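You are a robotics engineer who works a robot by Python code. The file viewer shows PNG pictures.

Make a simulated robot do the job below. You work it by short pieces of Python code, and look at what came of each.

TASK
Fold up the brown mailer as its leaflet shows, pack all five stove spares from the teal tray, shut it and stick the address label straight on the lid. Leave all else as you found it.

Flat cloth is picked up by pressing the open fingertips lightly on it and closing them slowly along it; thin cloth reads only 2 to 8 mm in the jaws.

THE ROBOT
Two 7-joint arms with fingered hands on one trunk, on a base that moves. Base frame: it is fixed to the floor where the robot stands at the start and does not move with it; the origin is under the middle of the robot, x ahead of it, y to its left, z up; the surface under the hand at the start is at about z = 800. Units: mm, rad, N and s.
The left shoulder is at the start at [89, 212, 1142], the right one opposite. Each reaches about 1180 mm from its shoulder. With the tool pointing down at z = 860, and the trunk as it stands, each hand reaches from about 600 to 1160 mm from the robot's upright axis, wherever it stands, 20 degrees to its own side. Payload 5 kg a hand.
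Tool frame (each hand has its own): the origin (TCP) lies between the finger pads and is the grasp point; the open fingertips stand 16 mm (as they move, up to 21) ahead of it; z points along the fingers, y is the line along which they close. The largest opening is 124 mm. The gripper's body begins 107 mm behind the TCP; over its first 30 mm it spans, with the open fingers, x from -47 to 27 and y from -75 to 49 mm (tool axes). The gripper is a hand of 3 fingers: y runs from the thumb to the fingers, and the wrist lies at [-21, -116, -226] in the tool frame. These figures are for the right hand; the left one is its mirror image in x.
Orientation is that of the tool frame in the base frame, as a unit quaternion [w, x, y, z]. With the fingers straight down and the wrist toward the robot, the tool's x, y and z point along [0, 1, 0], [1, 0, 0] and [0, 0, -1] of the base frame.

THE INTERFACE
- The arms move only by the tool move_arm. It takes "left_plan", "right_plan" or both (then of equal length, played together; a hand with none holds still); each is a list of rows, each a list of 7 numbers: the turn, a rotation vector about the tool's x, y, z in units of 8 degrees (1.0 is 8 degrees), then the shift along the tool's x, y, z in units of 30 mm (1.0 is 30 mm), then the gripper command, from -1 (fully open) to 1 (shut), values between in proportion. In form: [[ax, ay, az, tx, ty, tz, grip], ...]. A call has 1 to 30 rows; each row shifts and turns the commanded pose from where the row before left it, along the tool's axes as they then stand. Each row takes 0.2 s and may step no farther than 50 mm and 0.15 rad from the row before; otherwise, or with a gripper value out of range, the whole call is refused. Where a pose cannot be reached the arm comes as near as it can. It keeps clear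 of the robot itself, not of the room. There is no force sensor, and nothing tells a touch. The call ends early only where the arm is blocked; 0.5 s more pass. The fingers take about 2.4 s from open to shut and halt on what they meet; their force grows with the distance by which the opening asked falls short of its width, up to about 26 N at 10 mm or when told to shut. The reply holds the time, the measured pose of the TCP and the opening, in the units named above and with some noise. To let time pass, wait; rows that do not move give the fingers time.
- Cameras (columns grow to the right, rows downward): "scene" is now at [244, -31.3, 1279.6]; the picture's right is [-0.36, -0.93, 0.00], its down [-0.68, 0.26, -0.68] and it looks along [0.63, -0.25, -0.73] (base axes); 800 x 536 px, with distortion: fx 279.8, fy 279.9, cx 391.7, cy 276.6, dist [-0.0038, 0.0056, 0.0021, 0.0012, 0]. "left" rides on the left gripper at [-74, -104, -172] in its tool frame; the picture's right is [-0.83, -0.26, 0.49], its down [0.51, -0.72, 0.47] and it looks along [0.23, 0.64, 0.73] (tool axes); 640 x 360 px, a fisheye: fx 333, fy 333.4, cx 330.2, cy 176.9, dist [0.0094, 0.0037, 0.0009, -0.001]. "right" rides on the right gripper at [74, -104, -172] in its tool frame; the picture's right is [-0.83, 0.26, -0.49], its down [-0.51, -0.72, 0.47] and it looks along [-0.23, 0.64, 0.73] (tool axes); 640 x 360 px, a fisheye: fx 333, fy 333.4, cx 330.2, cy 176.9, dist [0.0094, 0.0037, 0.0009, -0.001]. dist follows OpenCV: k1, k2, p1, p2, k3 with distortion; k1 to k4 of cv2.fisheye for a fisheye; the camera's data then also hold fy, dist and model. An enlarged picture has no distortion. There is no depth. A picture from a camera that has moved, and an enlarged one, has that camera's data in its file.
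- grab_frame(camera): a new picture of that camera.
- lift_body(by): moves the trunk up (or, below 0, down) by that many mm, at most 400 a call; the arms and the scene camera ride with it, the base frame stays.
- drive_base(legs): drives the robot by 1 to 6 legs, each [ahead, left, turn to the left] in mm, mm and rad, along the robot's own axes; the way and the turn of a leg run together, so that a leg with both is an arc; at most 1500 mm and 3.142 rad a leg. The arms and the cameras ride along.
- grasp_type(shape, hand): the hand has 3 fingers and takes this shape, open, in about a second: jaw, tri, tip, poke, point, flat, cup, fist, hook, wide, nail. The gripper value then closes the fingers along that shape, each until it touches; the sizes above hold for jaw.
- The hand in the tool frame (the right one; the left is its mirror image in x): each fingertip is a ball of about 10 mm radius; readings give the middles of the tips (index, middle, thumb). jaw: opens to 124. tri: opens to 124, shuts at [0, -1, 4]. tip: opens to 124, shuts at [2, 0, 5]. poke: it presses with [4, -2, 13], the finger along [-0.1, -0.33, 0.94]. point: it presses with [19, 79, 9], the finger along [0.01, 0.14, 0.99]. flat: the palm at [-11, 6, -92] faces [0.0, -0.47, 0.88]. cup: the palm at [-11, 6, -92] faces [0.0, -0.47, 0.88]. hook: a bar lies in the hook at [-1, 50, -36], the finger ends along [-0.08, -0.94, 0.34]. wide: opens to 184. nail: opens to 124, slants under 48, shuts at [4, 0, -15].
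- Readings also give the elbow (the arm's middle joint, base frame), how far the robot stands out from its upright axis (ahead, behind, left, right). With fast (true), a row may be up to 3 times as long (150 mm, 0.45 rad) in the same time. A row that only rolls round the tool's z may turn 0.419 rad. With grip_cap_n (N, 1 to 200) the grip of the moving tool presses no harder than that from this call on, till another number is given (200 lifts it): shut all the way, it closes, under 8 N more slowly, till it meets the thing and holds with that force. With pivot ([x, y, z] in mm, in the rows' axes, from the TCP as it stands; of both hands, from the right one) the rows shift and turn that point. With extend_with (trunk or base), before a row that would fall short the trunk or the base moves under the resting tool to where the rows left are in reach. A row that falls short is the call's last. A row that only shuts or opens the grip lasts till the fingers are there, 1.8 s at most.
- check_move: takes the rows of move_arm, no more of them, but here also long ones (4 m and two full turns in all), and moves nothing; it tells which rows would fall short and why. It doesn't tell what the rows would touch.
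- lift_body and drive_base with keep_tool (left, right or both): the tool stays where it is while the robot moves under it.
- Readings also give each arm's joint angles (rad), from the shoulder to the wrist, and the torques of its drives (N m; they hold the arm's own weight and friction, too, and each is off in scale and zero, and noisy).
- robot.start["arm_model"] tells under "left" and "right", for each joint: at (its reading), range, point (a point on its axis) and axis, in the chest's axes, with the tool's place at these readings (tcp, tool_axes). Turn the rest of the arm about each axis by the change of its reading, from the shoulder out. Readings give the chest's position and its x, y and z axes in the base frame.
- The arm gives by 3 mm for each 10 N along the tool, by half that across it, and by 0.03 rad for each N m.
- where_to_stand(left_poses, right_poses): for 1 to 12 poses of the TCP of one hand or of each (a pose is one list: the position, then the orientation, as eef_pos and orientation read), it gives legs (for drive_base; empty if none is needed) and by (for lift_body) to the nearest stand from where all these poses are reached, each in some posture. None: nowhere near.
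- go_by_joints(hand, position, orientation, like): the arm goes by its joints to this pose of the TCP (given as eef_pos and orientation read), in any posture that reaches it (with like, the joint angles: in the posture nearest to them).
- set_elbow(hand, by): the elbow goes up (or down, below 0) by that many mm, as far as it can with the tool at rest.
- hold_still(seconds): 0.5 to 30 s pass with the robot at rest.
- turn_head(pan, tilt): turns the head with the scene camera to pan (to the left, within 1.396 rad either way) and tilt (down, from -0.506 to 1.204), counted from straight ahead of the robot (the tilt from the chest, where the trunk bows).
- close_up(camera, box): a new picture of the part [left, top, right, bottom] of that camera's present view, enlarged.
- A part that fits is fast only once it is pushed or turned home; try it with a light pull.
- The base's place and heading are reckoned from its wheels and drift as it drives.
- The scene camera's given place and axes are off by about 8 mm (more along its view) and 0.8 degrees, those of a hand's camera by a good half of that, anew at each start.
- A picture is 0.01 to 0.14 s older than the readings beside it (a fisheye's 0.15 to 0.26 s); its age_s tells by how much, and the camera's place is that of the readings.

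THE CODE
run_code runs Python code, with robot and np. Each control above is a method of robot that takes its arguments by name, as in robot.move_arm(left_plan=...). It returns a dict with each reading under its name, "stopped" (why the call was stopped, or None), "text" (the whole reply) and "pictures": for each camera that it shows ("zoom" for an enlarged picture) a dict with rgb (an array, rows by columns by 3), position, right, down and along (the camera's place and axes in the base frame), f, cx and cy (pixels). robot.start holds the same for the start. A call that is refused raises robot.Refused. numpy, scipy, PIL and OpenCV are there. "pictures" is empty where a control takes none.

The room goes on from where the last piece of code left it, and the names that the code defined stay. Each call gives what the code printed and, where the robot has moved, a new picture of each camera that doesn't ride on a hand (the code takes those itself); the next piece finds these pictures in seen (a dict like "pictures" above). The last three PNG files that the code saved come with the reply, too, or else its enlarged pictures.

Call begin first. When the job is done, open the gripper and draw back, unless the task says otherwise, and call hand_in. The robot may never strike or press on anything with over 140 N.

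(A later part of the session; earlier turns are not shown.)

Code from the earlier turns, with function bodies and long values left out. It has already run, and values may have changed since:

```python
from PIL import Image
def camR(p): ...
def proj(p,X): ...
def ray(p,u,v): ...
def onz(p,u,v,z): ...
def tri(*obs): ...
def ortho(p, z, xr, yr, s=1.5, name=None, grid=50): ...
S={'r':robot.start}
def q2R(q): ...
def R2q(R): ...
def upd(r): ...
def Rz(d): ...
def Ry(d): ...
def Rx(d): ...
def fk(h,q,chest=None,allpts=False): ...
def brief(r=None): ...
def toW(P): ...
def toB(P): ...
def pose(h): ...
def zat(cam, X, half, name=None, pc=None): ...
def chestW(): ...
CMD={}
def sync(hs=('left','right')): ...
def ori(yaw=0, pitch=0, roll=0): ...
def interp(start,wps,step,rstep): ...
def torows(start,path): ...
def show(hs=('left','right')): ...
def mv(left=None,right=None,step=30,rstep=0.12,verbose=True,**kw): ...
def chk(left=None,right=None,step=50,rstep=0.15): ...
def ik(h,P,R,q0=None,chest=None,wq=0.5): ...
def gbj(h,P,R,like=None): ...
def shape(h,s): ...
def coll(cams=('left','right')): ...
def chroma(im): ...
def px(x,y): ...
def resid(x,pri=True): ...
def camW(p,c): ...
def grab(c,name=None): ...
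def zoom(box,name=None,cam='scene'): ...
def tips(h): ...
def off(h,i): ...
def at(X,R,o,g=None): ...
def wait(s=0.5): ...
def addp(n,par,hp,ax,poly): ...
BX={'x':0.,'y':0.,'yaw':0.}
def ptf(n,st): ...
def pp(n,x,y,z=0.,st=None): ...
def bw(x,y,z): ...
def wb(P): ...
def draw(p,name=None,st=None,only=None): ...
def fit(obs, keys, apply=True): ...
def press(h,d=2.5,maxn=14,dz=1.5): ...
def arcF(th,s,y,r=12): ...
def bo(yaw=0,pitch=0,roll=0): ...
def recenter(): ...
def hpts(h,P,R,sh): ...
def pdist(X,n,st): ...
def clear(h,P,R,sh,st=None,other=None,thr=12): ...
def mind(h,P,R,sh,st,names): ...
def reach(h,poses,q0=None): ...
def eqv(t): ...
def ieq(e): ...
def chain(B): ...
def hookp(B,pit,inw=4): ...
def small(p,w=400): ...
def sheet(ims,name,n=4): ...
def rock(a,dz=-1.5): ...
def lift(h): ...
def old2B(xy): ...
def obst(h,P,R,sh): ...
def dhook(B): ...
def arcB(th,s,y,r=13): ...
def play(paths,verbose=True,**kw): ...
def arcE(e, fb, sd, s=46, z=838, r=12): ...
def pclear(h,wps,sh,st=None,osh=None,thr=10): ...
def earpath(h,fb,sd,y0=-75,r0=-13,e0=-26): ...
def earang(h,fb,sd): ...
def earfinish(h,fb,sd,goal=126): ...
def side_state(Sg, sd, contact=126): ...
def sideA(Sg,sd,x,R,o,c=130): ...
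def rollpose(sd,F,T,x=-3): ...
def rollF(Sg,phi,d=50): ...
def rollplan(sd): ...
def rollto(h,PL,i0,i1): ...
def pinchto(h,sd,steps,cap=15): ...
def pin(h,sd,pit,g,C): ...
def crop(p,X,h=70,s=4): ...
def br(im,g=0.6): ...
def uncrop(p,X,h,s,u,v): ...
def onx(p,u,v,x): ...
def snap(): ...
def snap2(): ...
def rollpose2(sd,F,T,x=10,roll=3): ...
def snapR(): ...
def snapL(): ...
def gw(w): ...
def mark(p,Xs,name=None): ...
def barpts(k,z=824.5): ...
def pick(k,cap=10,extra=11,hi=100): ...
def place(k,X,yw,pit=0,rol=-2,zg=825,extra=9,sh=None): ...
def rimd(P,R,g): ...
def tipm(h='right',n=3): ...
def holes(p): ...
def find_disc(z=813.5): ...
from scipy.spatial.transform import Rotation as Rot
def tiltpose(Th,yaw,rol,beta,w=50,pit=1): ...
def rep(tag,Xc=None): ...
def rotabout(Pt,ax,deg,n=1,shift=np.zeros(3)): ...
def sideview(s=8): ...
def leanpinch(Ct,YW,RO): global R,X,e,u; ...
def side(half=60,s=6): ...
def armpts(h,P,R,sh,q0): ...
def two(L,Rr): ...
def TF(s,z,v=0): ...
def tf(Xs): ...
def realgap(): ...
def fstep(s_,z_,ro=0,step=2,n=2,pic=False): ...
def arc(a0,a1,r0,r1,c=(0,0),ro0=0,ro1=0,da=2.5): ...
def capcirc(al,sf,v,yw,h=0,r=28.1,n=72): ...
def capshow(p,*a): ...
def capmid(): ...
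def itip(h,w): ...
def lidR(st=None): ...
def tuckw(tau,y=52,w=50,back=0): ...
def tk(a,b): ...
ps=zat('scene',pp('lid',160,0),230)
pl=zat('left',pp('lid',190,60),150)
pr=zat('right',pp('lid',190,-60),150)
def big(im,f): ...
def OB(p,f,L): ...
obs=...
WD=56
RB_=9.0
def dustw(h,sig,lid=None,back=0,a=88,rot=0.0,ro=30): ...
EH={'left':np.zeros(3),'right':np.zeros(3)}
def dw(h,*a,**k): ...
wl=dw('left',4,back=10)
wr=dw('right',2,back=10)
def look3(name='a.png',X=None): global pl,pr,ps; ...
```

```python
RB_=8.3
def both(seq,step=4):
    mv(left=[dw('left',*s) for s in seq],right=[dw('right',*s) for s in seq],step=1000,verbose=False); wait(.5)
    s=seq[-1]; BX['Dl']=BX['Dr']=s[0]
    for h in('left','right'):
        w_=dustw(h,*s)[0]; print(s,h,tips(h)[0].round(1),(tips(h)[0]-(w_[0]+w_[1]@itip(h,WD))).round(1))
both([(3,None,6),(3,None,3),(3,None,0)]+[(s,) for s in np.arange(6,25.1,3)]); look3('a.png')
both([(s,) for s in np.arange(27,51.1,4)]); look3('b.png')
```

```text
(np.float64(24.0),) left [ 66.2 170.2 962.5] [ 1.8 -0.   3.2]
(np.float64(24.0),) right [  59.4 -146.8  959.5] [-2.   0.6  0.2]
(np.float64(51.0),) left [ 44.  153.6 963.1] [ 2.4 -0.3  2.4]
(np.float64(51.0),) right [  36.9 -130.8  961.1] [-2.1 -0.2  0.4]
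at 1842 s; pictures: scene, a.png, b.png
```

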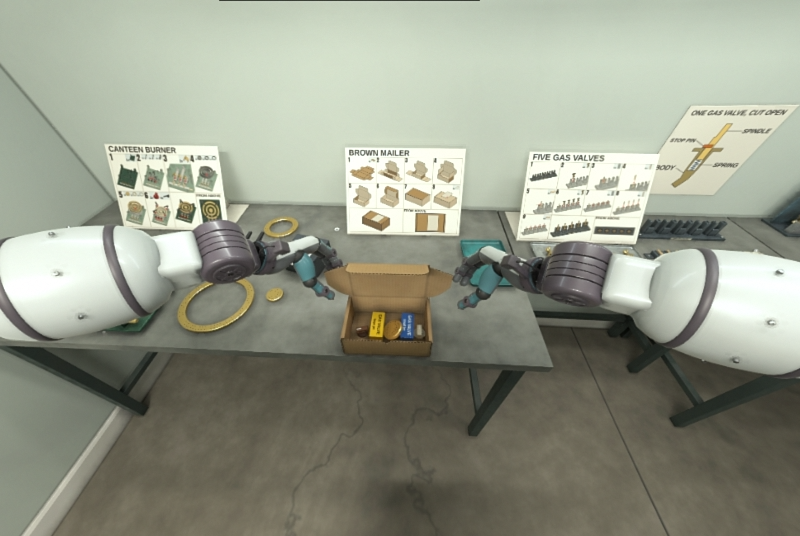

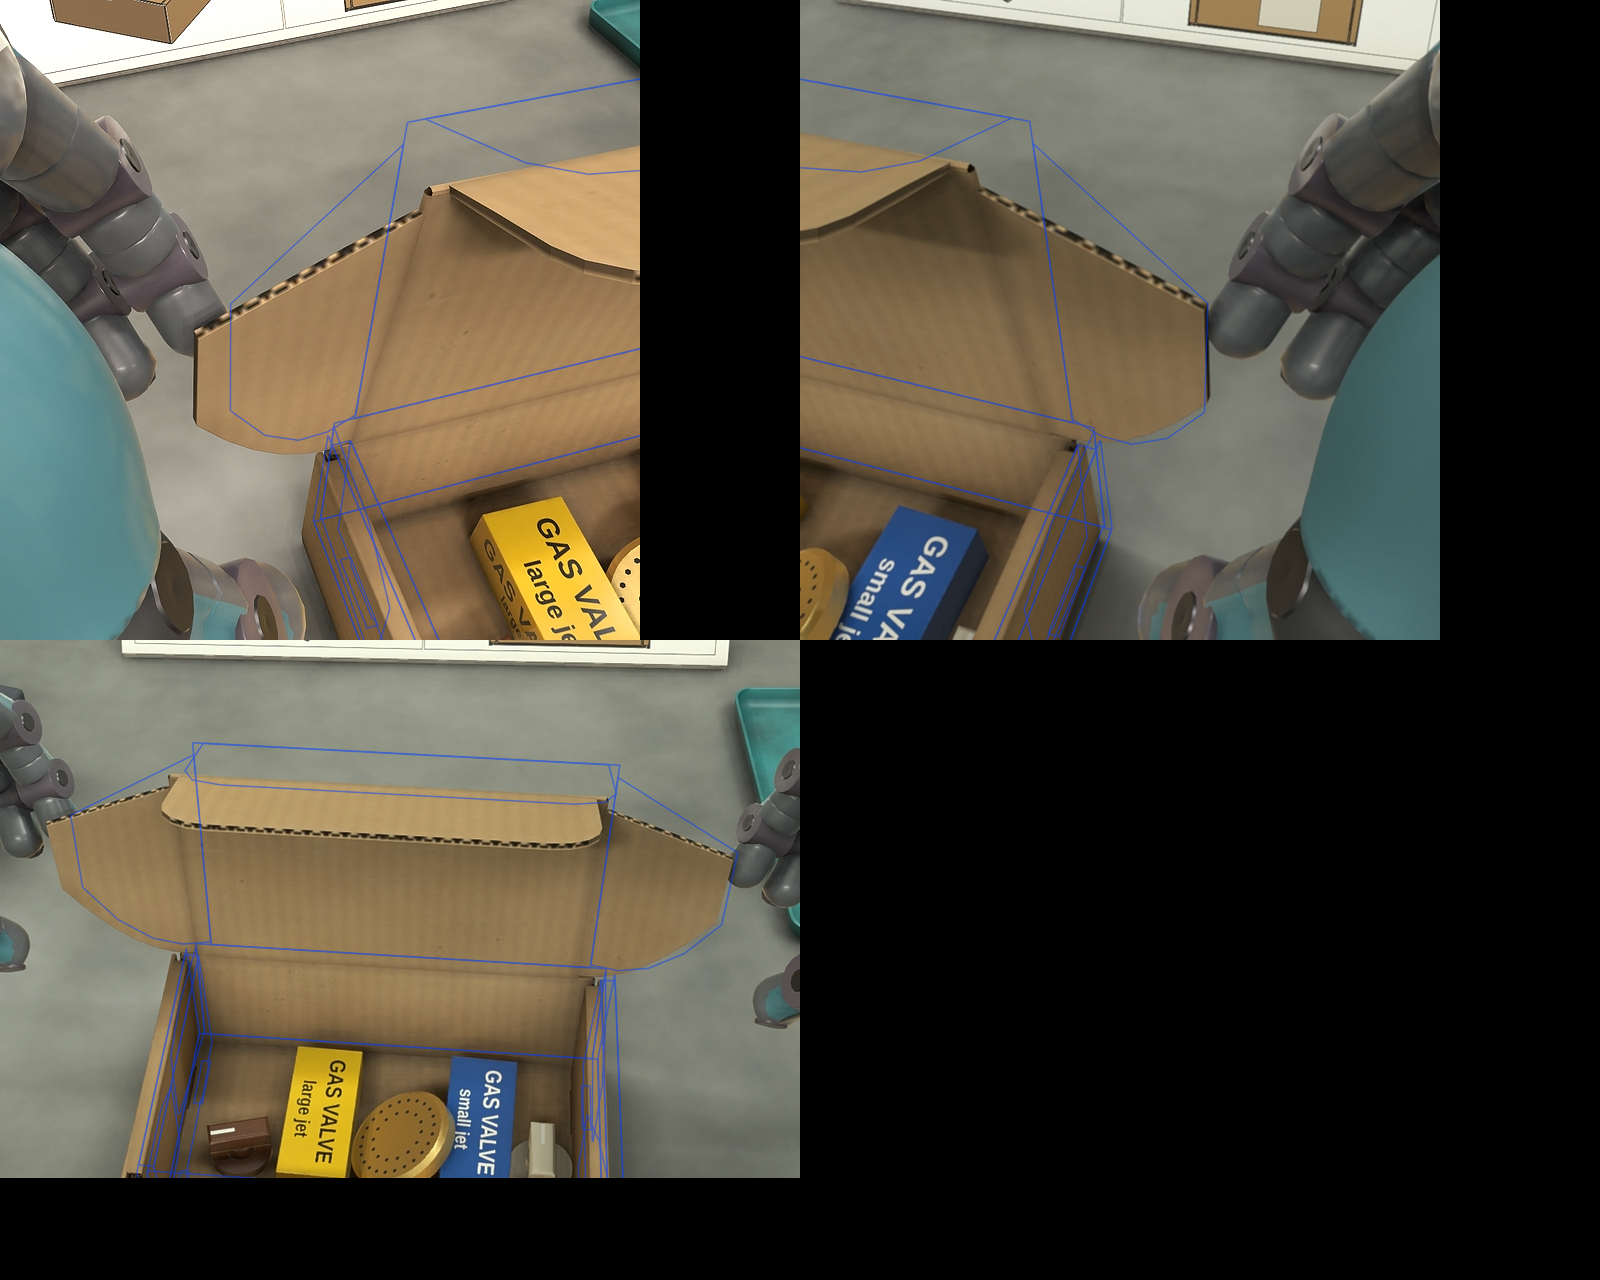

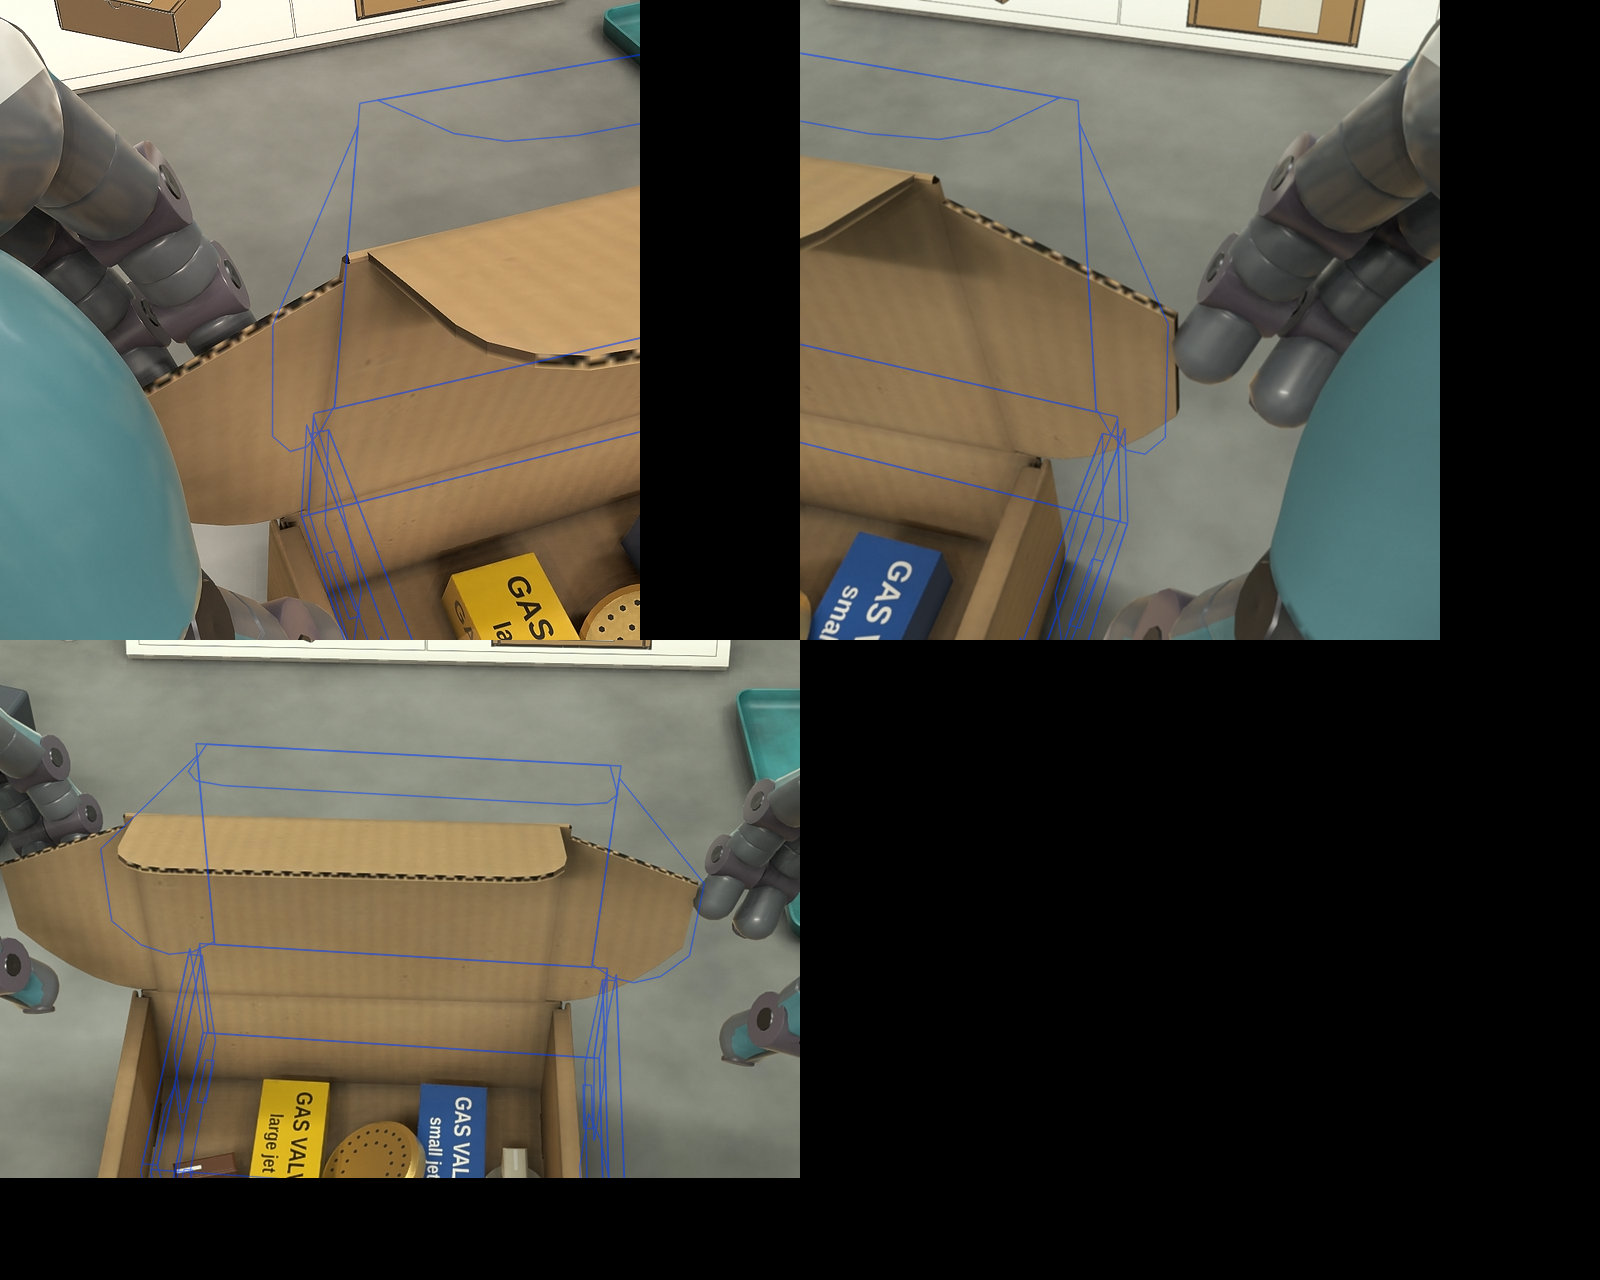

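```python
PL,RL_=CMD['left']; PR,RR_=CMD['right']
mv(left=(PL+[8,0,0],RL_),right=(PR+[5,-12,0],RR_),step=4,verbose=False)
mv(left=[(PL+[12,35,25],RL_),(PL+[12,90,70],RL_)],right=[(PR+[10,-40,25],RR_),(PR+[10,-60,70],RR_)],step=10,verbose=False); wait(.5)
BX.update(x=-30,y=35,yaw=2,Dl=4,Dr=3,lid=3)
ps=zat('scene',pp('lid',120,0),230); pl=zat('left',pp('lid',190,60),150); pr=zat('right',pp('lid',190,-60),150)
Image.fromarray(big(draw(ps),1.75)).save('a.png'); Image.fromarray(big(draw(pl),1.5)).save('b.png'); Image.fromarray(big(draw(pr),1.5)).save('c.png')
```

```text
at 1847 s; pictures: scene, a.png, b.png, c.png
```

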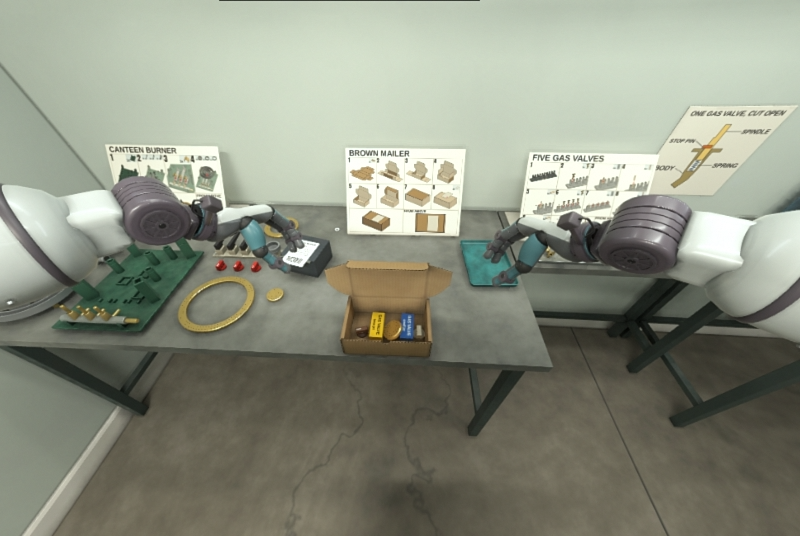

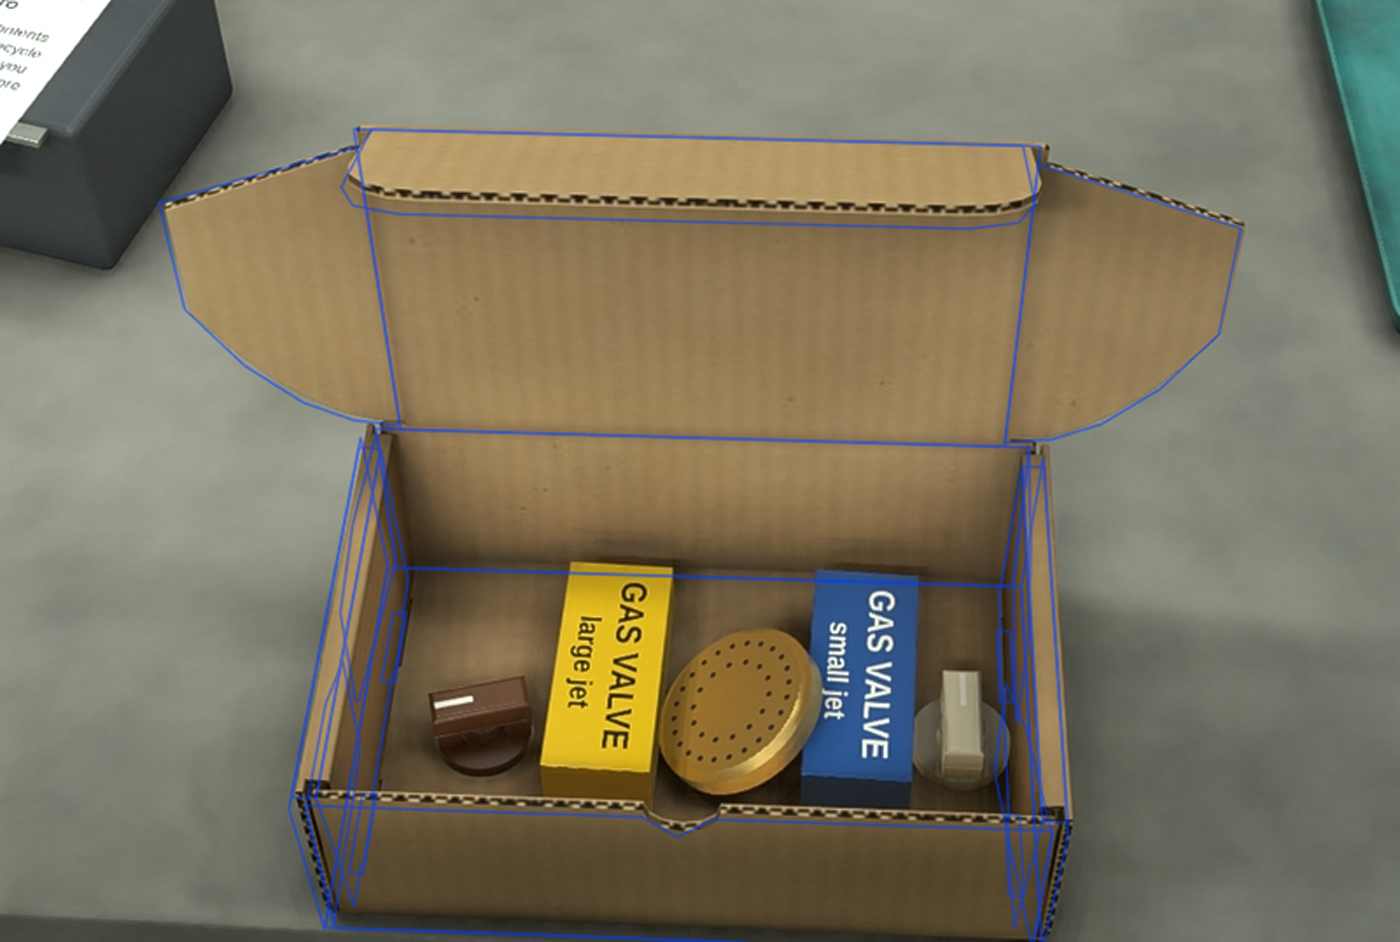

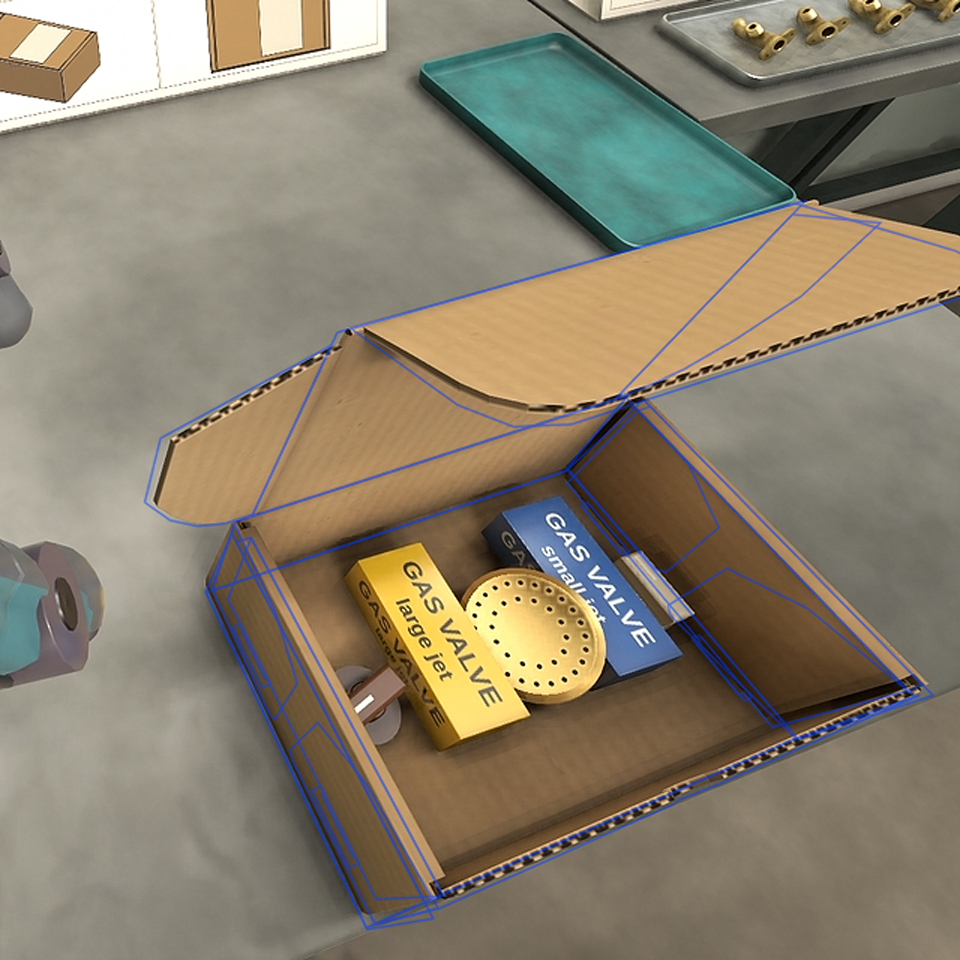

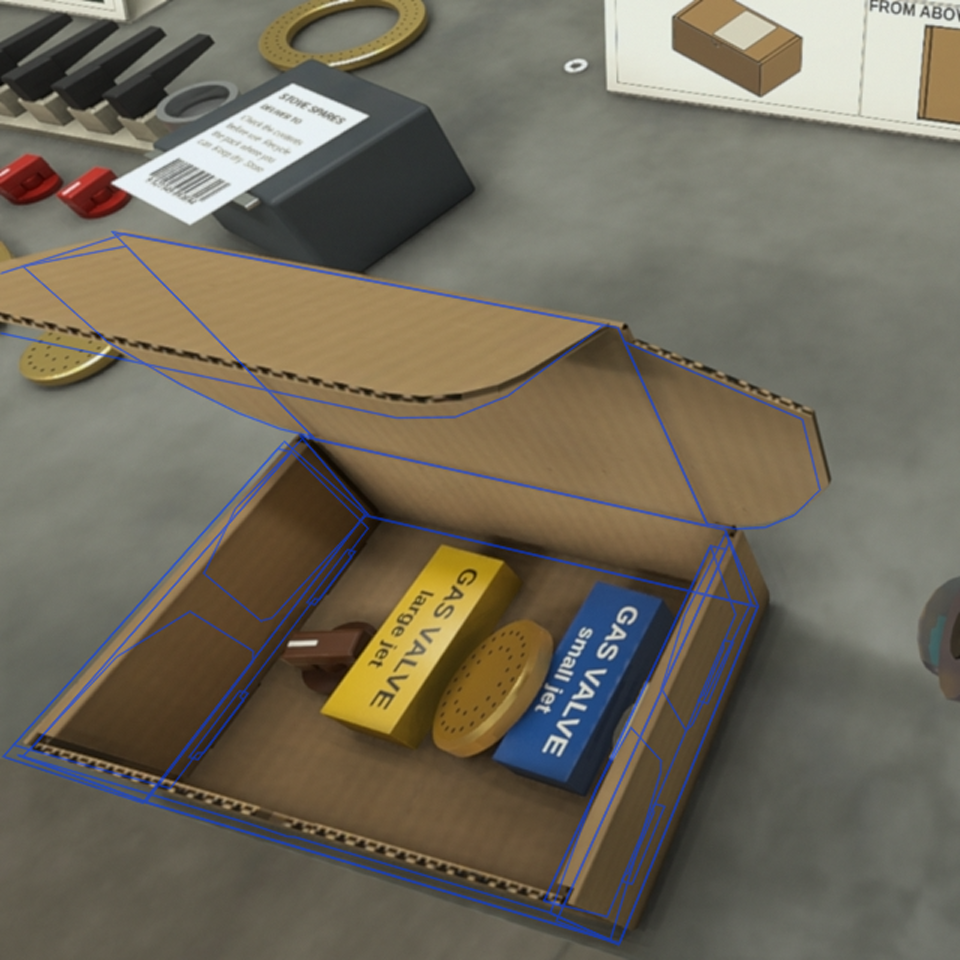

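```python
obs=OB(ps,1.75,[(307,793,'F',-136,105.5),(1062,822,'F',-136,-105.5),(378,421,'B',136,105.5),(1033,441,'B',136,-105.5),(358,128,'lid',266,97.5),(1046,147,'lid',266,-97.5),(165,207,'Dl',239,157.5),(186,310,'Dl',194,157.5),(1244,224,'Dr',239,-157.5),(1222,332,'Dr',194,-157.5),(334,908,'F',-67.5,105.5)])
obs+=OB(pl,1.5,[(351,331,'lid',266,97.5),(172,440,'Dl',239,157.5),(157,505,'Dl',194,157.5),(440,893,'F',-136,105.5),(920,684,'F',-136,-105.5),(243,522,'B',136,105.5),(543,408,'T',329,74)])
obs+=OB(pr,1.5,[(625,325,'lid',266,-97.5),(812,413,'Dr',239,-157.5),(828,483,'Dr',194,-157.5),(565,900,'F',-136,-105.5),(35,743,'F',-136,105.5),(733,528,'B',136,-105.5)])
fit(obs,['x','y','yaw','lid','Dl','Dr','T'])
def holdw(h,yb,z,w,ro=8,pit=3):
    sg=1 if h=='left' else -1
    return at(bw(-66.7,yb,z),Rz(BX['yaw'])@ori(0,pit,-sg*ro),[3*sg,0,4],gw(w))
HL=holdw('left',-45,826,24)
wl=[(np.array([-60,230,1020.]),ori(-20,0,-20),gw(30)),(np.array([-110,90,960.]),ori(-15,0,-10),gw(24)),holdw('left',-45,905,24),HL]
t_=chk(left=wl); m=pclear('left',wl[:3],gw(24),osh=0.1,thr=60); print(clear('left',HL[0],HL[1],gw(24),thr=14)); reach('left',wl,S['r']['left_joint angles'])
```

```text
{'x': -27.1, 'y': 33.2, 'yaw': 1.9, 'lid': 3.5, 'Dl': 8.5, 'Dr': 2.4, 'T': 67.3} res [1.57 1.23 1.53 0.51 1.45 1.44 0.23 1.77 0.89 1.31 3.68 3.91 0.82 1.58
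 0.66 1.65 4.6  6.41 0.06 0.85 0.61 2.54 1.62 1.52]
every row is in reach
left fingertips at the last pose, as now bent (base frame): [[517.0, -386.0, 829.0], [514.0, -361.0, 826.0], [440.0, -385.0, 826.0]]
T/m0:23@[-96. 128. 976.] | F/m2:27@[-92. -16. 909.] | Ir/i2:48@[-92. -16. 909.] | Ur/i2:48@[-92. -16. 909.] | eFr/i2:50@[-92. -16. 909.] | Sr/i2:53@[-92. -16. 909.] | table/m2:94@[-92. -16. 909.] | other:t2/i0:156@[-92. -16. 909.]
F/m2:7 F/i2:8 F/t2:9 F/i1:10 base/m2:12 F/i0:14 table/m2:15
[ -60.  230. 1020.] e 0.0 [ 1.82  1.29 -1.61  2.16  1.43 -0.74  0.58] elb [-467.  650. 1278.] wr [-135.  361. 1225.]
[-110.   90.  960.] e 0.0 [ 1.7   1.01 -1.64  2.39  0.73 -1.06  1.28] elb [-349.  594. 1228.] wr [-206.  178. 1178.]
[-92. -16. 909.] e 0.0 [ 1.58  0.63 -1.67  2.3   0.44 -1.49  1.73] elb [-238.  473. 1152.] wr [-221.   31. 1123.]
[-92. -16. 830.] e 0.0 [ 1.43  0.63 -1.68  2.21  0.28 -1.41  1.71] elb [-263.  469. 1096.] wr [-221.   31. 1044.]
at 1847 s; pictures: scene
```

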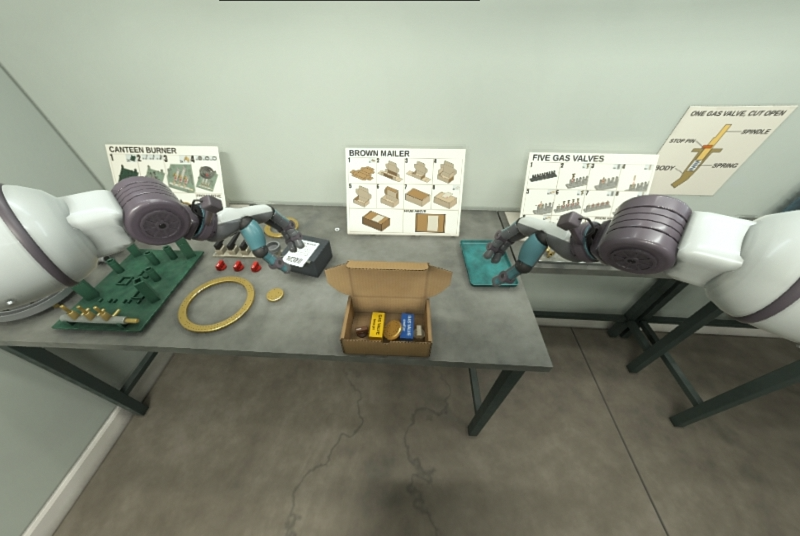

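```python
mv(left=wl[:3],step=20,verbose=False); wait(.5); eL=pose('left')[0]-CMD['left'][0]; print(eL.round(1))
a=draw(zat('left',bw(-66,-45,870),70))
mv(left=(HL[0]-eL,HL[1],HL[2]),step=8,verbose=False); print(np.array([wb(t) for t in tips('left')]).round(1).tolist())
mv(left=(None,None,1.0),verbose=False,grip_cap_n=200); wait(.8); print(S['r']['left_gripper_width'],np.array([wb(t) for t in tips('left')]).round(1).tolist())
B0=dict(BX); tgt=dict(x=18,y=12,yaw=0.0); wl=[]
for k in np.linspace(0,1,14)[1:]:
    for n in tgt: BX[n]=B0[n]+(tgt[n]-B0[n])*k
    w_=holdw('left',-45,826,0); wl.append((w_[0]-eL,w_[1],1.0))
mv(left=wl,step=1000,verbose=False); wait(.5)
sheet([a,draw(zat('left',bw(-40,-45,850),110)),draw(zat('scene',pp('lid',140,0),230))],'a.png',2)
```

```text
[-0.5 -2.4 -1.6]
[[-45.6, -54.1, 830.5], [-45.4, -31.4, 828.6], [-89.7, -46.6, 828.4]]
0.1 [[-58.4, -56.7, 828.1], [-57.2, -30.2, 824.9], [-75.4, -46.8, 826.9]]
at 1861 s; pictures: scene, a.png
```

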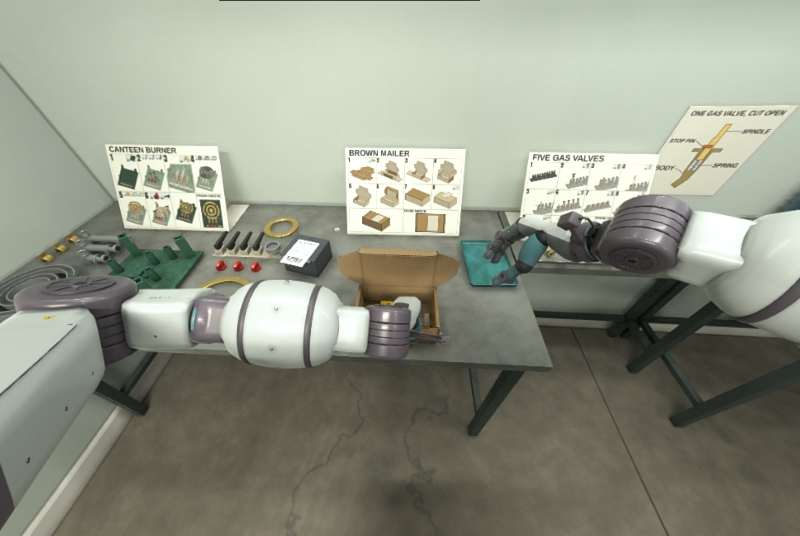

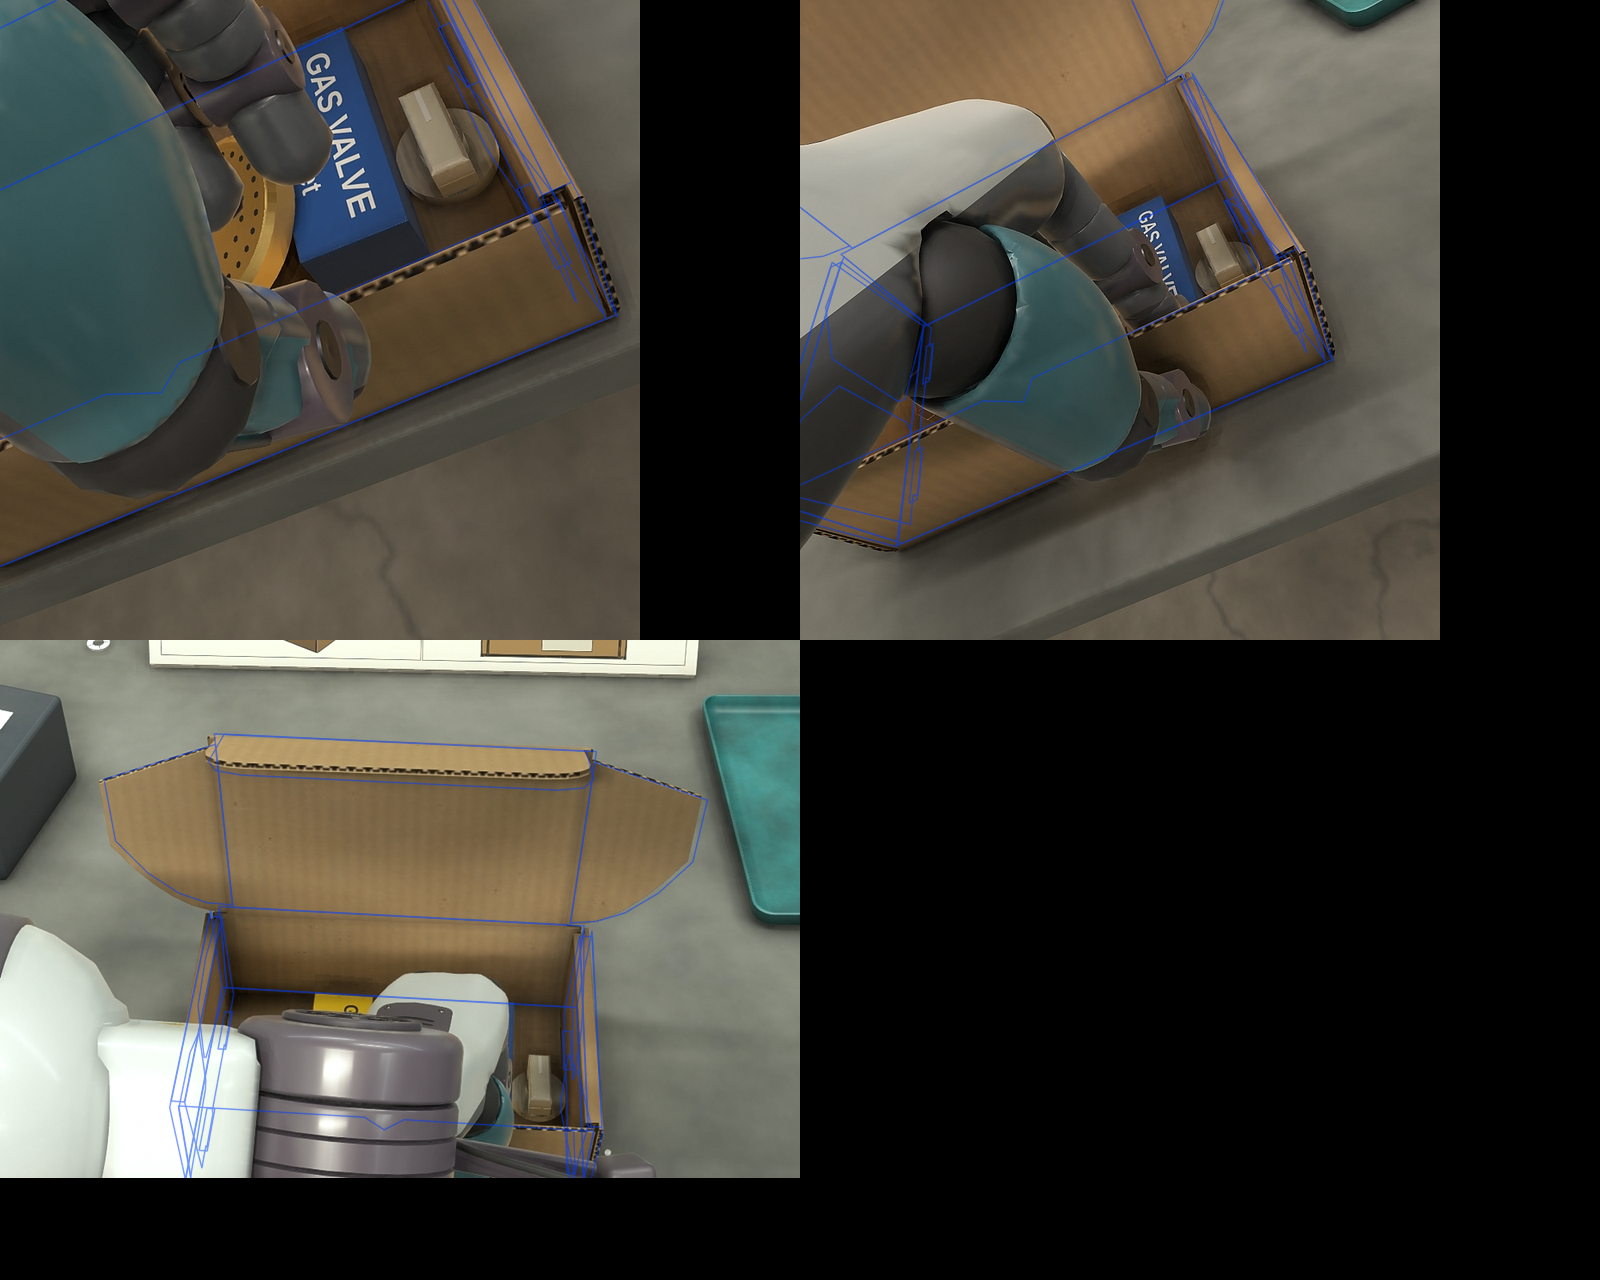

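```python
BX['y']+=1.2; BX['T']=65
P,R=CMD['left']; mv(left=(P-[0,0,2.5],R),step=1.3,verbose=False)
def flapw(h,sig,lid=None,back=0,a=64,d0=54,w=36,yw=10,ro=28,s0=3):
    sg=1 if h=='left' else -1; n='Dl' if h=='left' else 'Dr'; st=dict(BX); st[n]=sig
    if lid is not None: st['lid']=lid
    C=pp(n,136+a,sg*(97.5+d0-8.5*np.radians(max(0,sig-s0))),-10-back,st)
    return at(C,Rz(BX['yaw'])@ori(-sg*yw,0,-sg*ro),itip(h,w),gw(w)),st
for sig,lid in((3,3.5),(30,10),(60,12),(94,10)):
    w_,st=flapw('right',sig,lid); q,er=ik('right',w_[0],w_[1]); print(sig,w_[0].round(),round(er,1),q.round(2),clear('right',w_[0],w_[1],gw(36),st,(CMD['left'][0],CMD['left'][1],1.0),thr=12),obst('right',w_[0],w_[1],gw(36)),'| L',clear('left',*CMD['left'],1.0,st,thr=0))
w0=flapw('right',2.4,back=9)[0]
wr=[(w0[0]+[0,-45,30],w0[1],gw(50)),(w0[0]+[0,-30,0],w0[1],gw(36)),w0]
pclear('right',wr,gw(36),osh=1.0,thr=15)
mv(right=wr,step=10,verbose=False); wait(.5); EH['right']=tipm()[0]-(w0[0]+w0[1]@itip('right',36)); print(EH['right'].round(1))
sheet([draw(zat('right',pp('Dr',205,-125),85)),draw(zat('scene',pp('lid',170,-40),170))],'a.png',2)
```

```text
3 [  73. -153.  934.] 0.0 [ 1.58  1.11 -1.52  1.96  1.05 -0.62  1.1 ] Dr/i2:-4 Dr/i1:-3 Dr/i0:3 Dr/m2:8 other:i0/t2:109 table/m2:113  | L F/m2:-6 F/i2:-4 F/t2:-4 table/m2:13
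30 [  42. -147.  933.] 0.0 [ 1.56  1.14 -1.52  2.04  0.97 -0.64  1.18] Dr/i2:-3 Dr/i1:0 Dr/i0:10 Dr/m2:11 other:i0/t2:91 table/m2:111  | L F/m2:-6 F/i2:-4 F/t2:-4 table/m2:13
60 [  22. -130.  929.] 0.0 [ 1.54  1.14 -1.51  2.09  0.88 -0.67  1.27] Dr/i2:-2 Dr/i1:0 Dr/i0:11 other:i0/t2:70 table/m2:108  | L F/m2:-6 F/i2:-4 F/t2:-4 table/m2:13
94 [  17. -106.  930.] 0.0 [ 1.53  1.1  -1.5   2.11  0.83 -0.7   1.33] Dr/i1:-1 Dr/i2:-1 Dr/i0:5 other:i0/t2:46 table/m2:109  | L F/m2:-6 F/i2:-4 F/t2:-4 table/m2:13
Dr/i2:5@[  82. -153.  934.] | table/m2:113@[  82. -183.  934.] | other:i0/t2:114@[  82. -153.  934.]
[-1.6 -0.7 -0.2]
at 1868 s; pictures: scene, a.png
```

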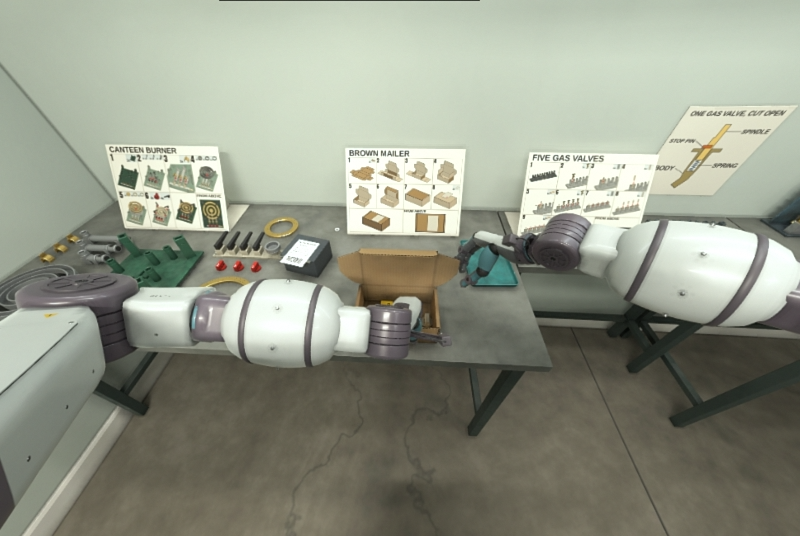

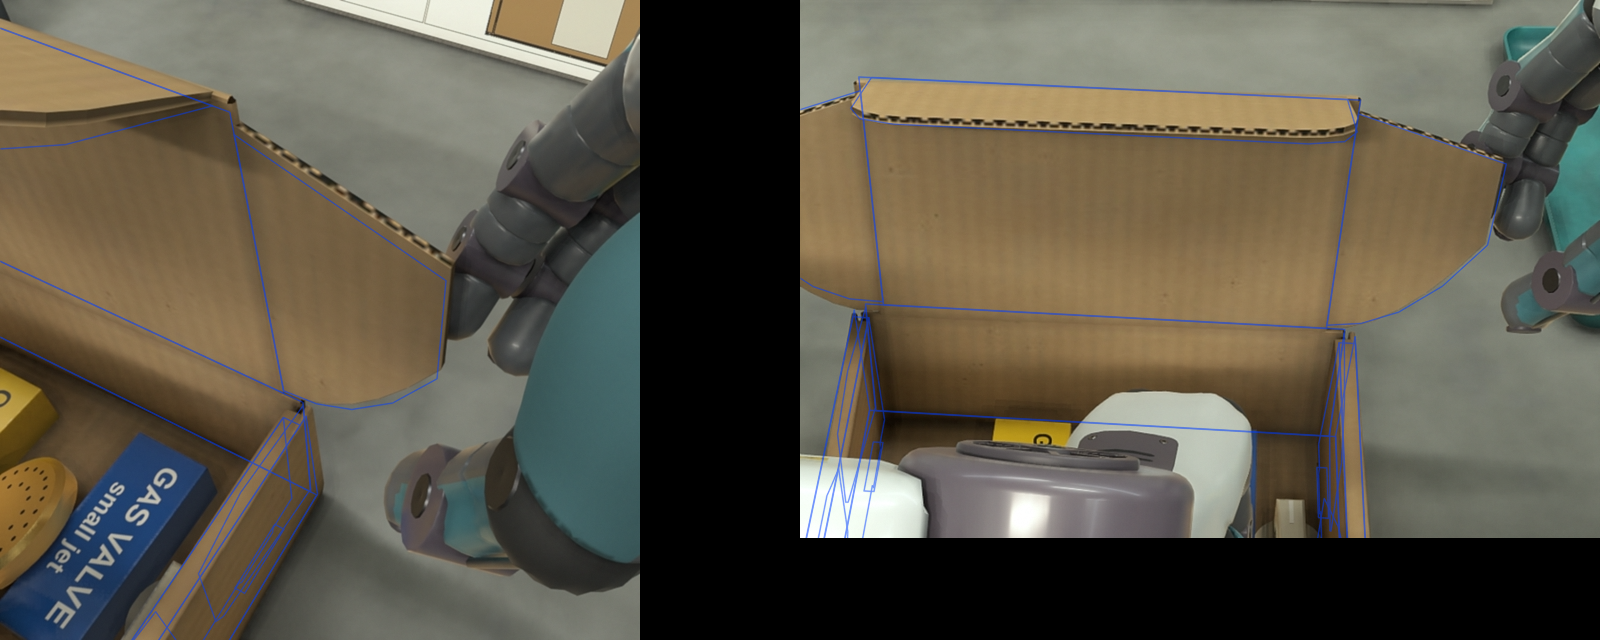

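```python
def flap(h,seq,name='a.png',**k):
    ws=[]
    for s in seq:
        w_=flapw(h,*s,**k)[0]; ws.append((w_[0]-EH[h],w_[1],w_[2]))
    mv(**{h:ws},step=1000,verbose=False); wait(.5)
    n='Dl' if h=='left' else 'Dr'; BX[n]=seq[-1][0]; BX['lid']=seq[-1][1]; sg=1 if h=='left' else -1
    print(seq[-1],tips(h)[0].round(1),(pose(h)[0]-CMD[h][0]-EH[h]).round(1))
    global ph,ps
    ph=zat(h,pp('lid',205,sg*105),95); ps=zat('scene',pp('lid',170,sg*20),190)
    sheet([draw(ph),draw(ps)],name,2)
flap('right',[(2,3,5),(2,3,1),(3,5),(6,7),(10,8.5),(14,10),(18,11),(22,12),(26,12),(30,12),(34,12),(38,12),(42,12)])
```

```text
(42, 12) [  56.7 -127.7  928.6] [ 0.7 -1.1 -1.1]
at 1871 s; pictures: scene, a.png
```

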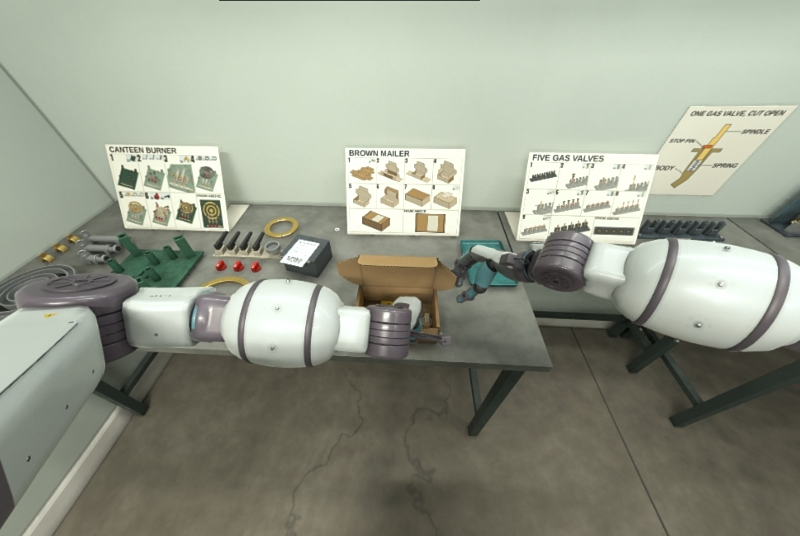

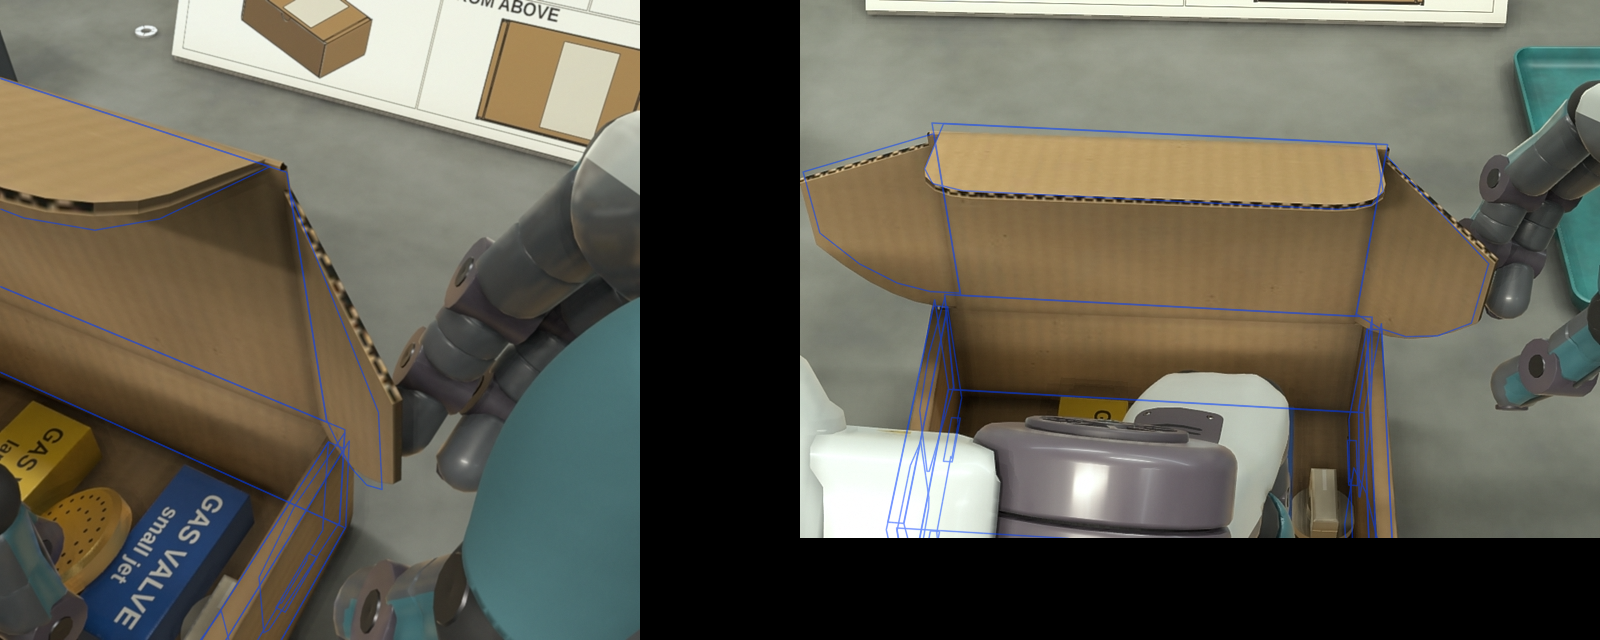

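```python
flap('right',[(46,11.5),(50,11),(55,10),(60,9),(65,8),(70,7)],'a.png')
flap('right',[(75,6),(80,5.5),(85,5),(90,5),(94,5)],'b.png')
```

```text
(70, 7) [  50.6 -112.   932.1] [ 2.1 -2.2  1. ]
(94, 5) [ 47.2 -93.1 934. ] [ 0.  -1.9  0.8]
at 1876 s; pictures: scene, a.png, b.png
```

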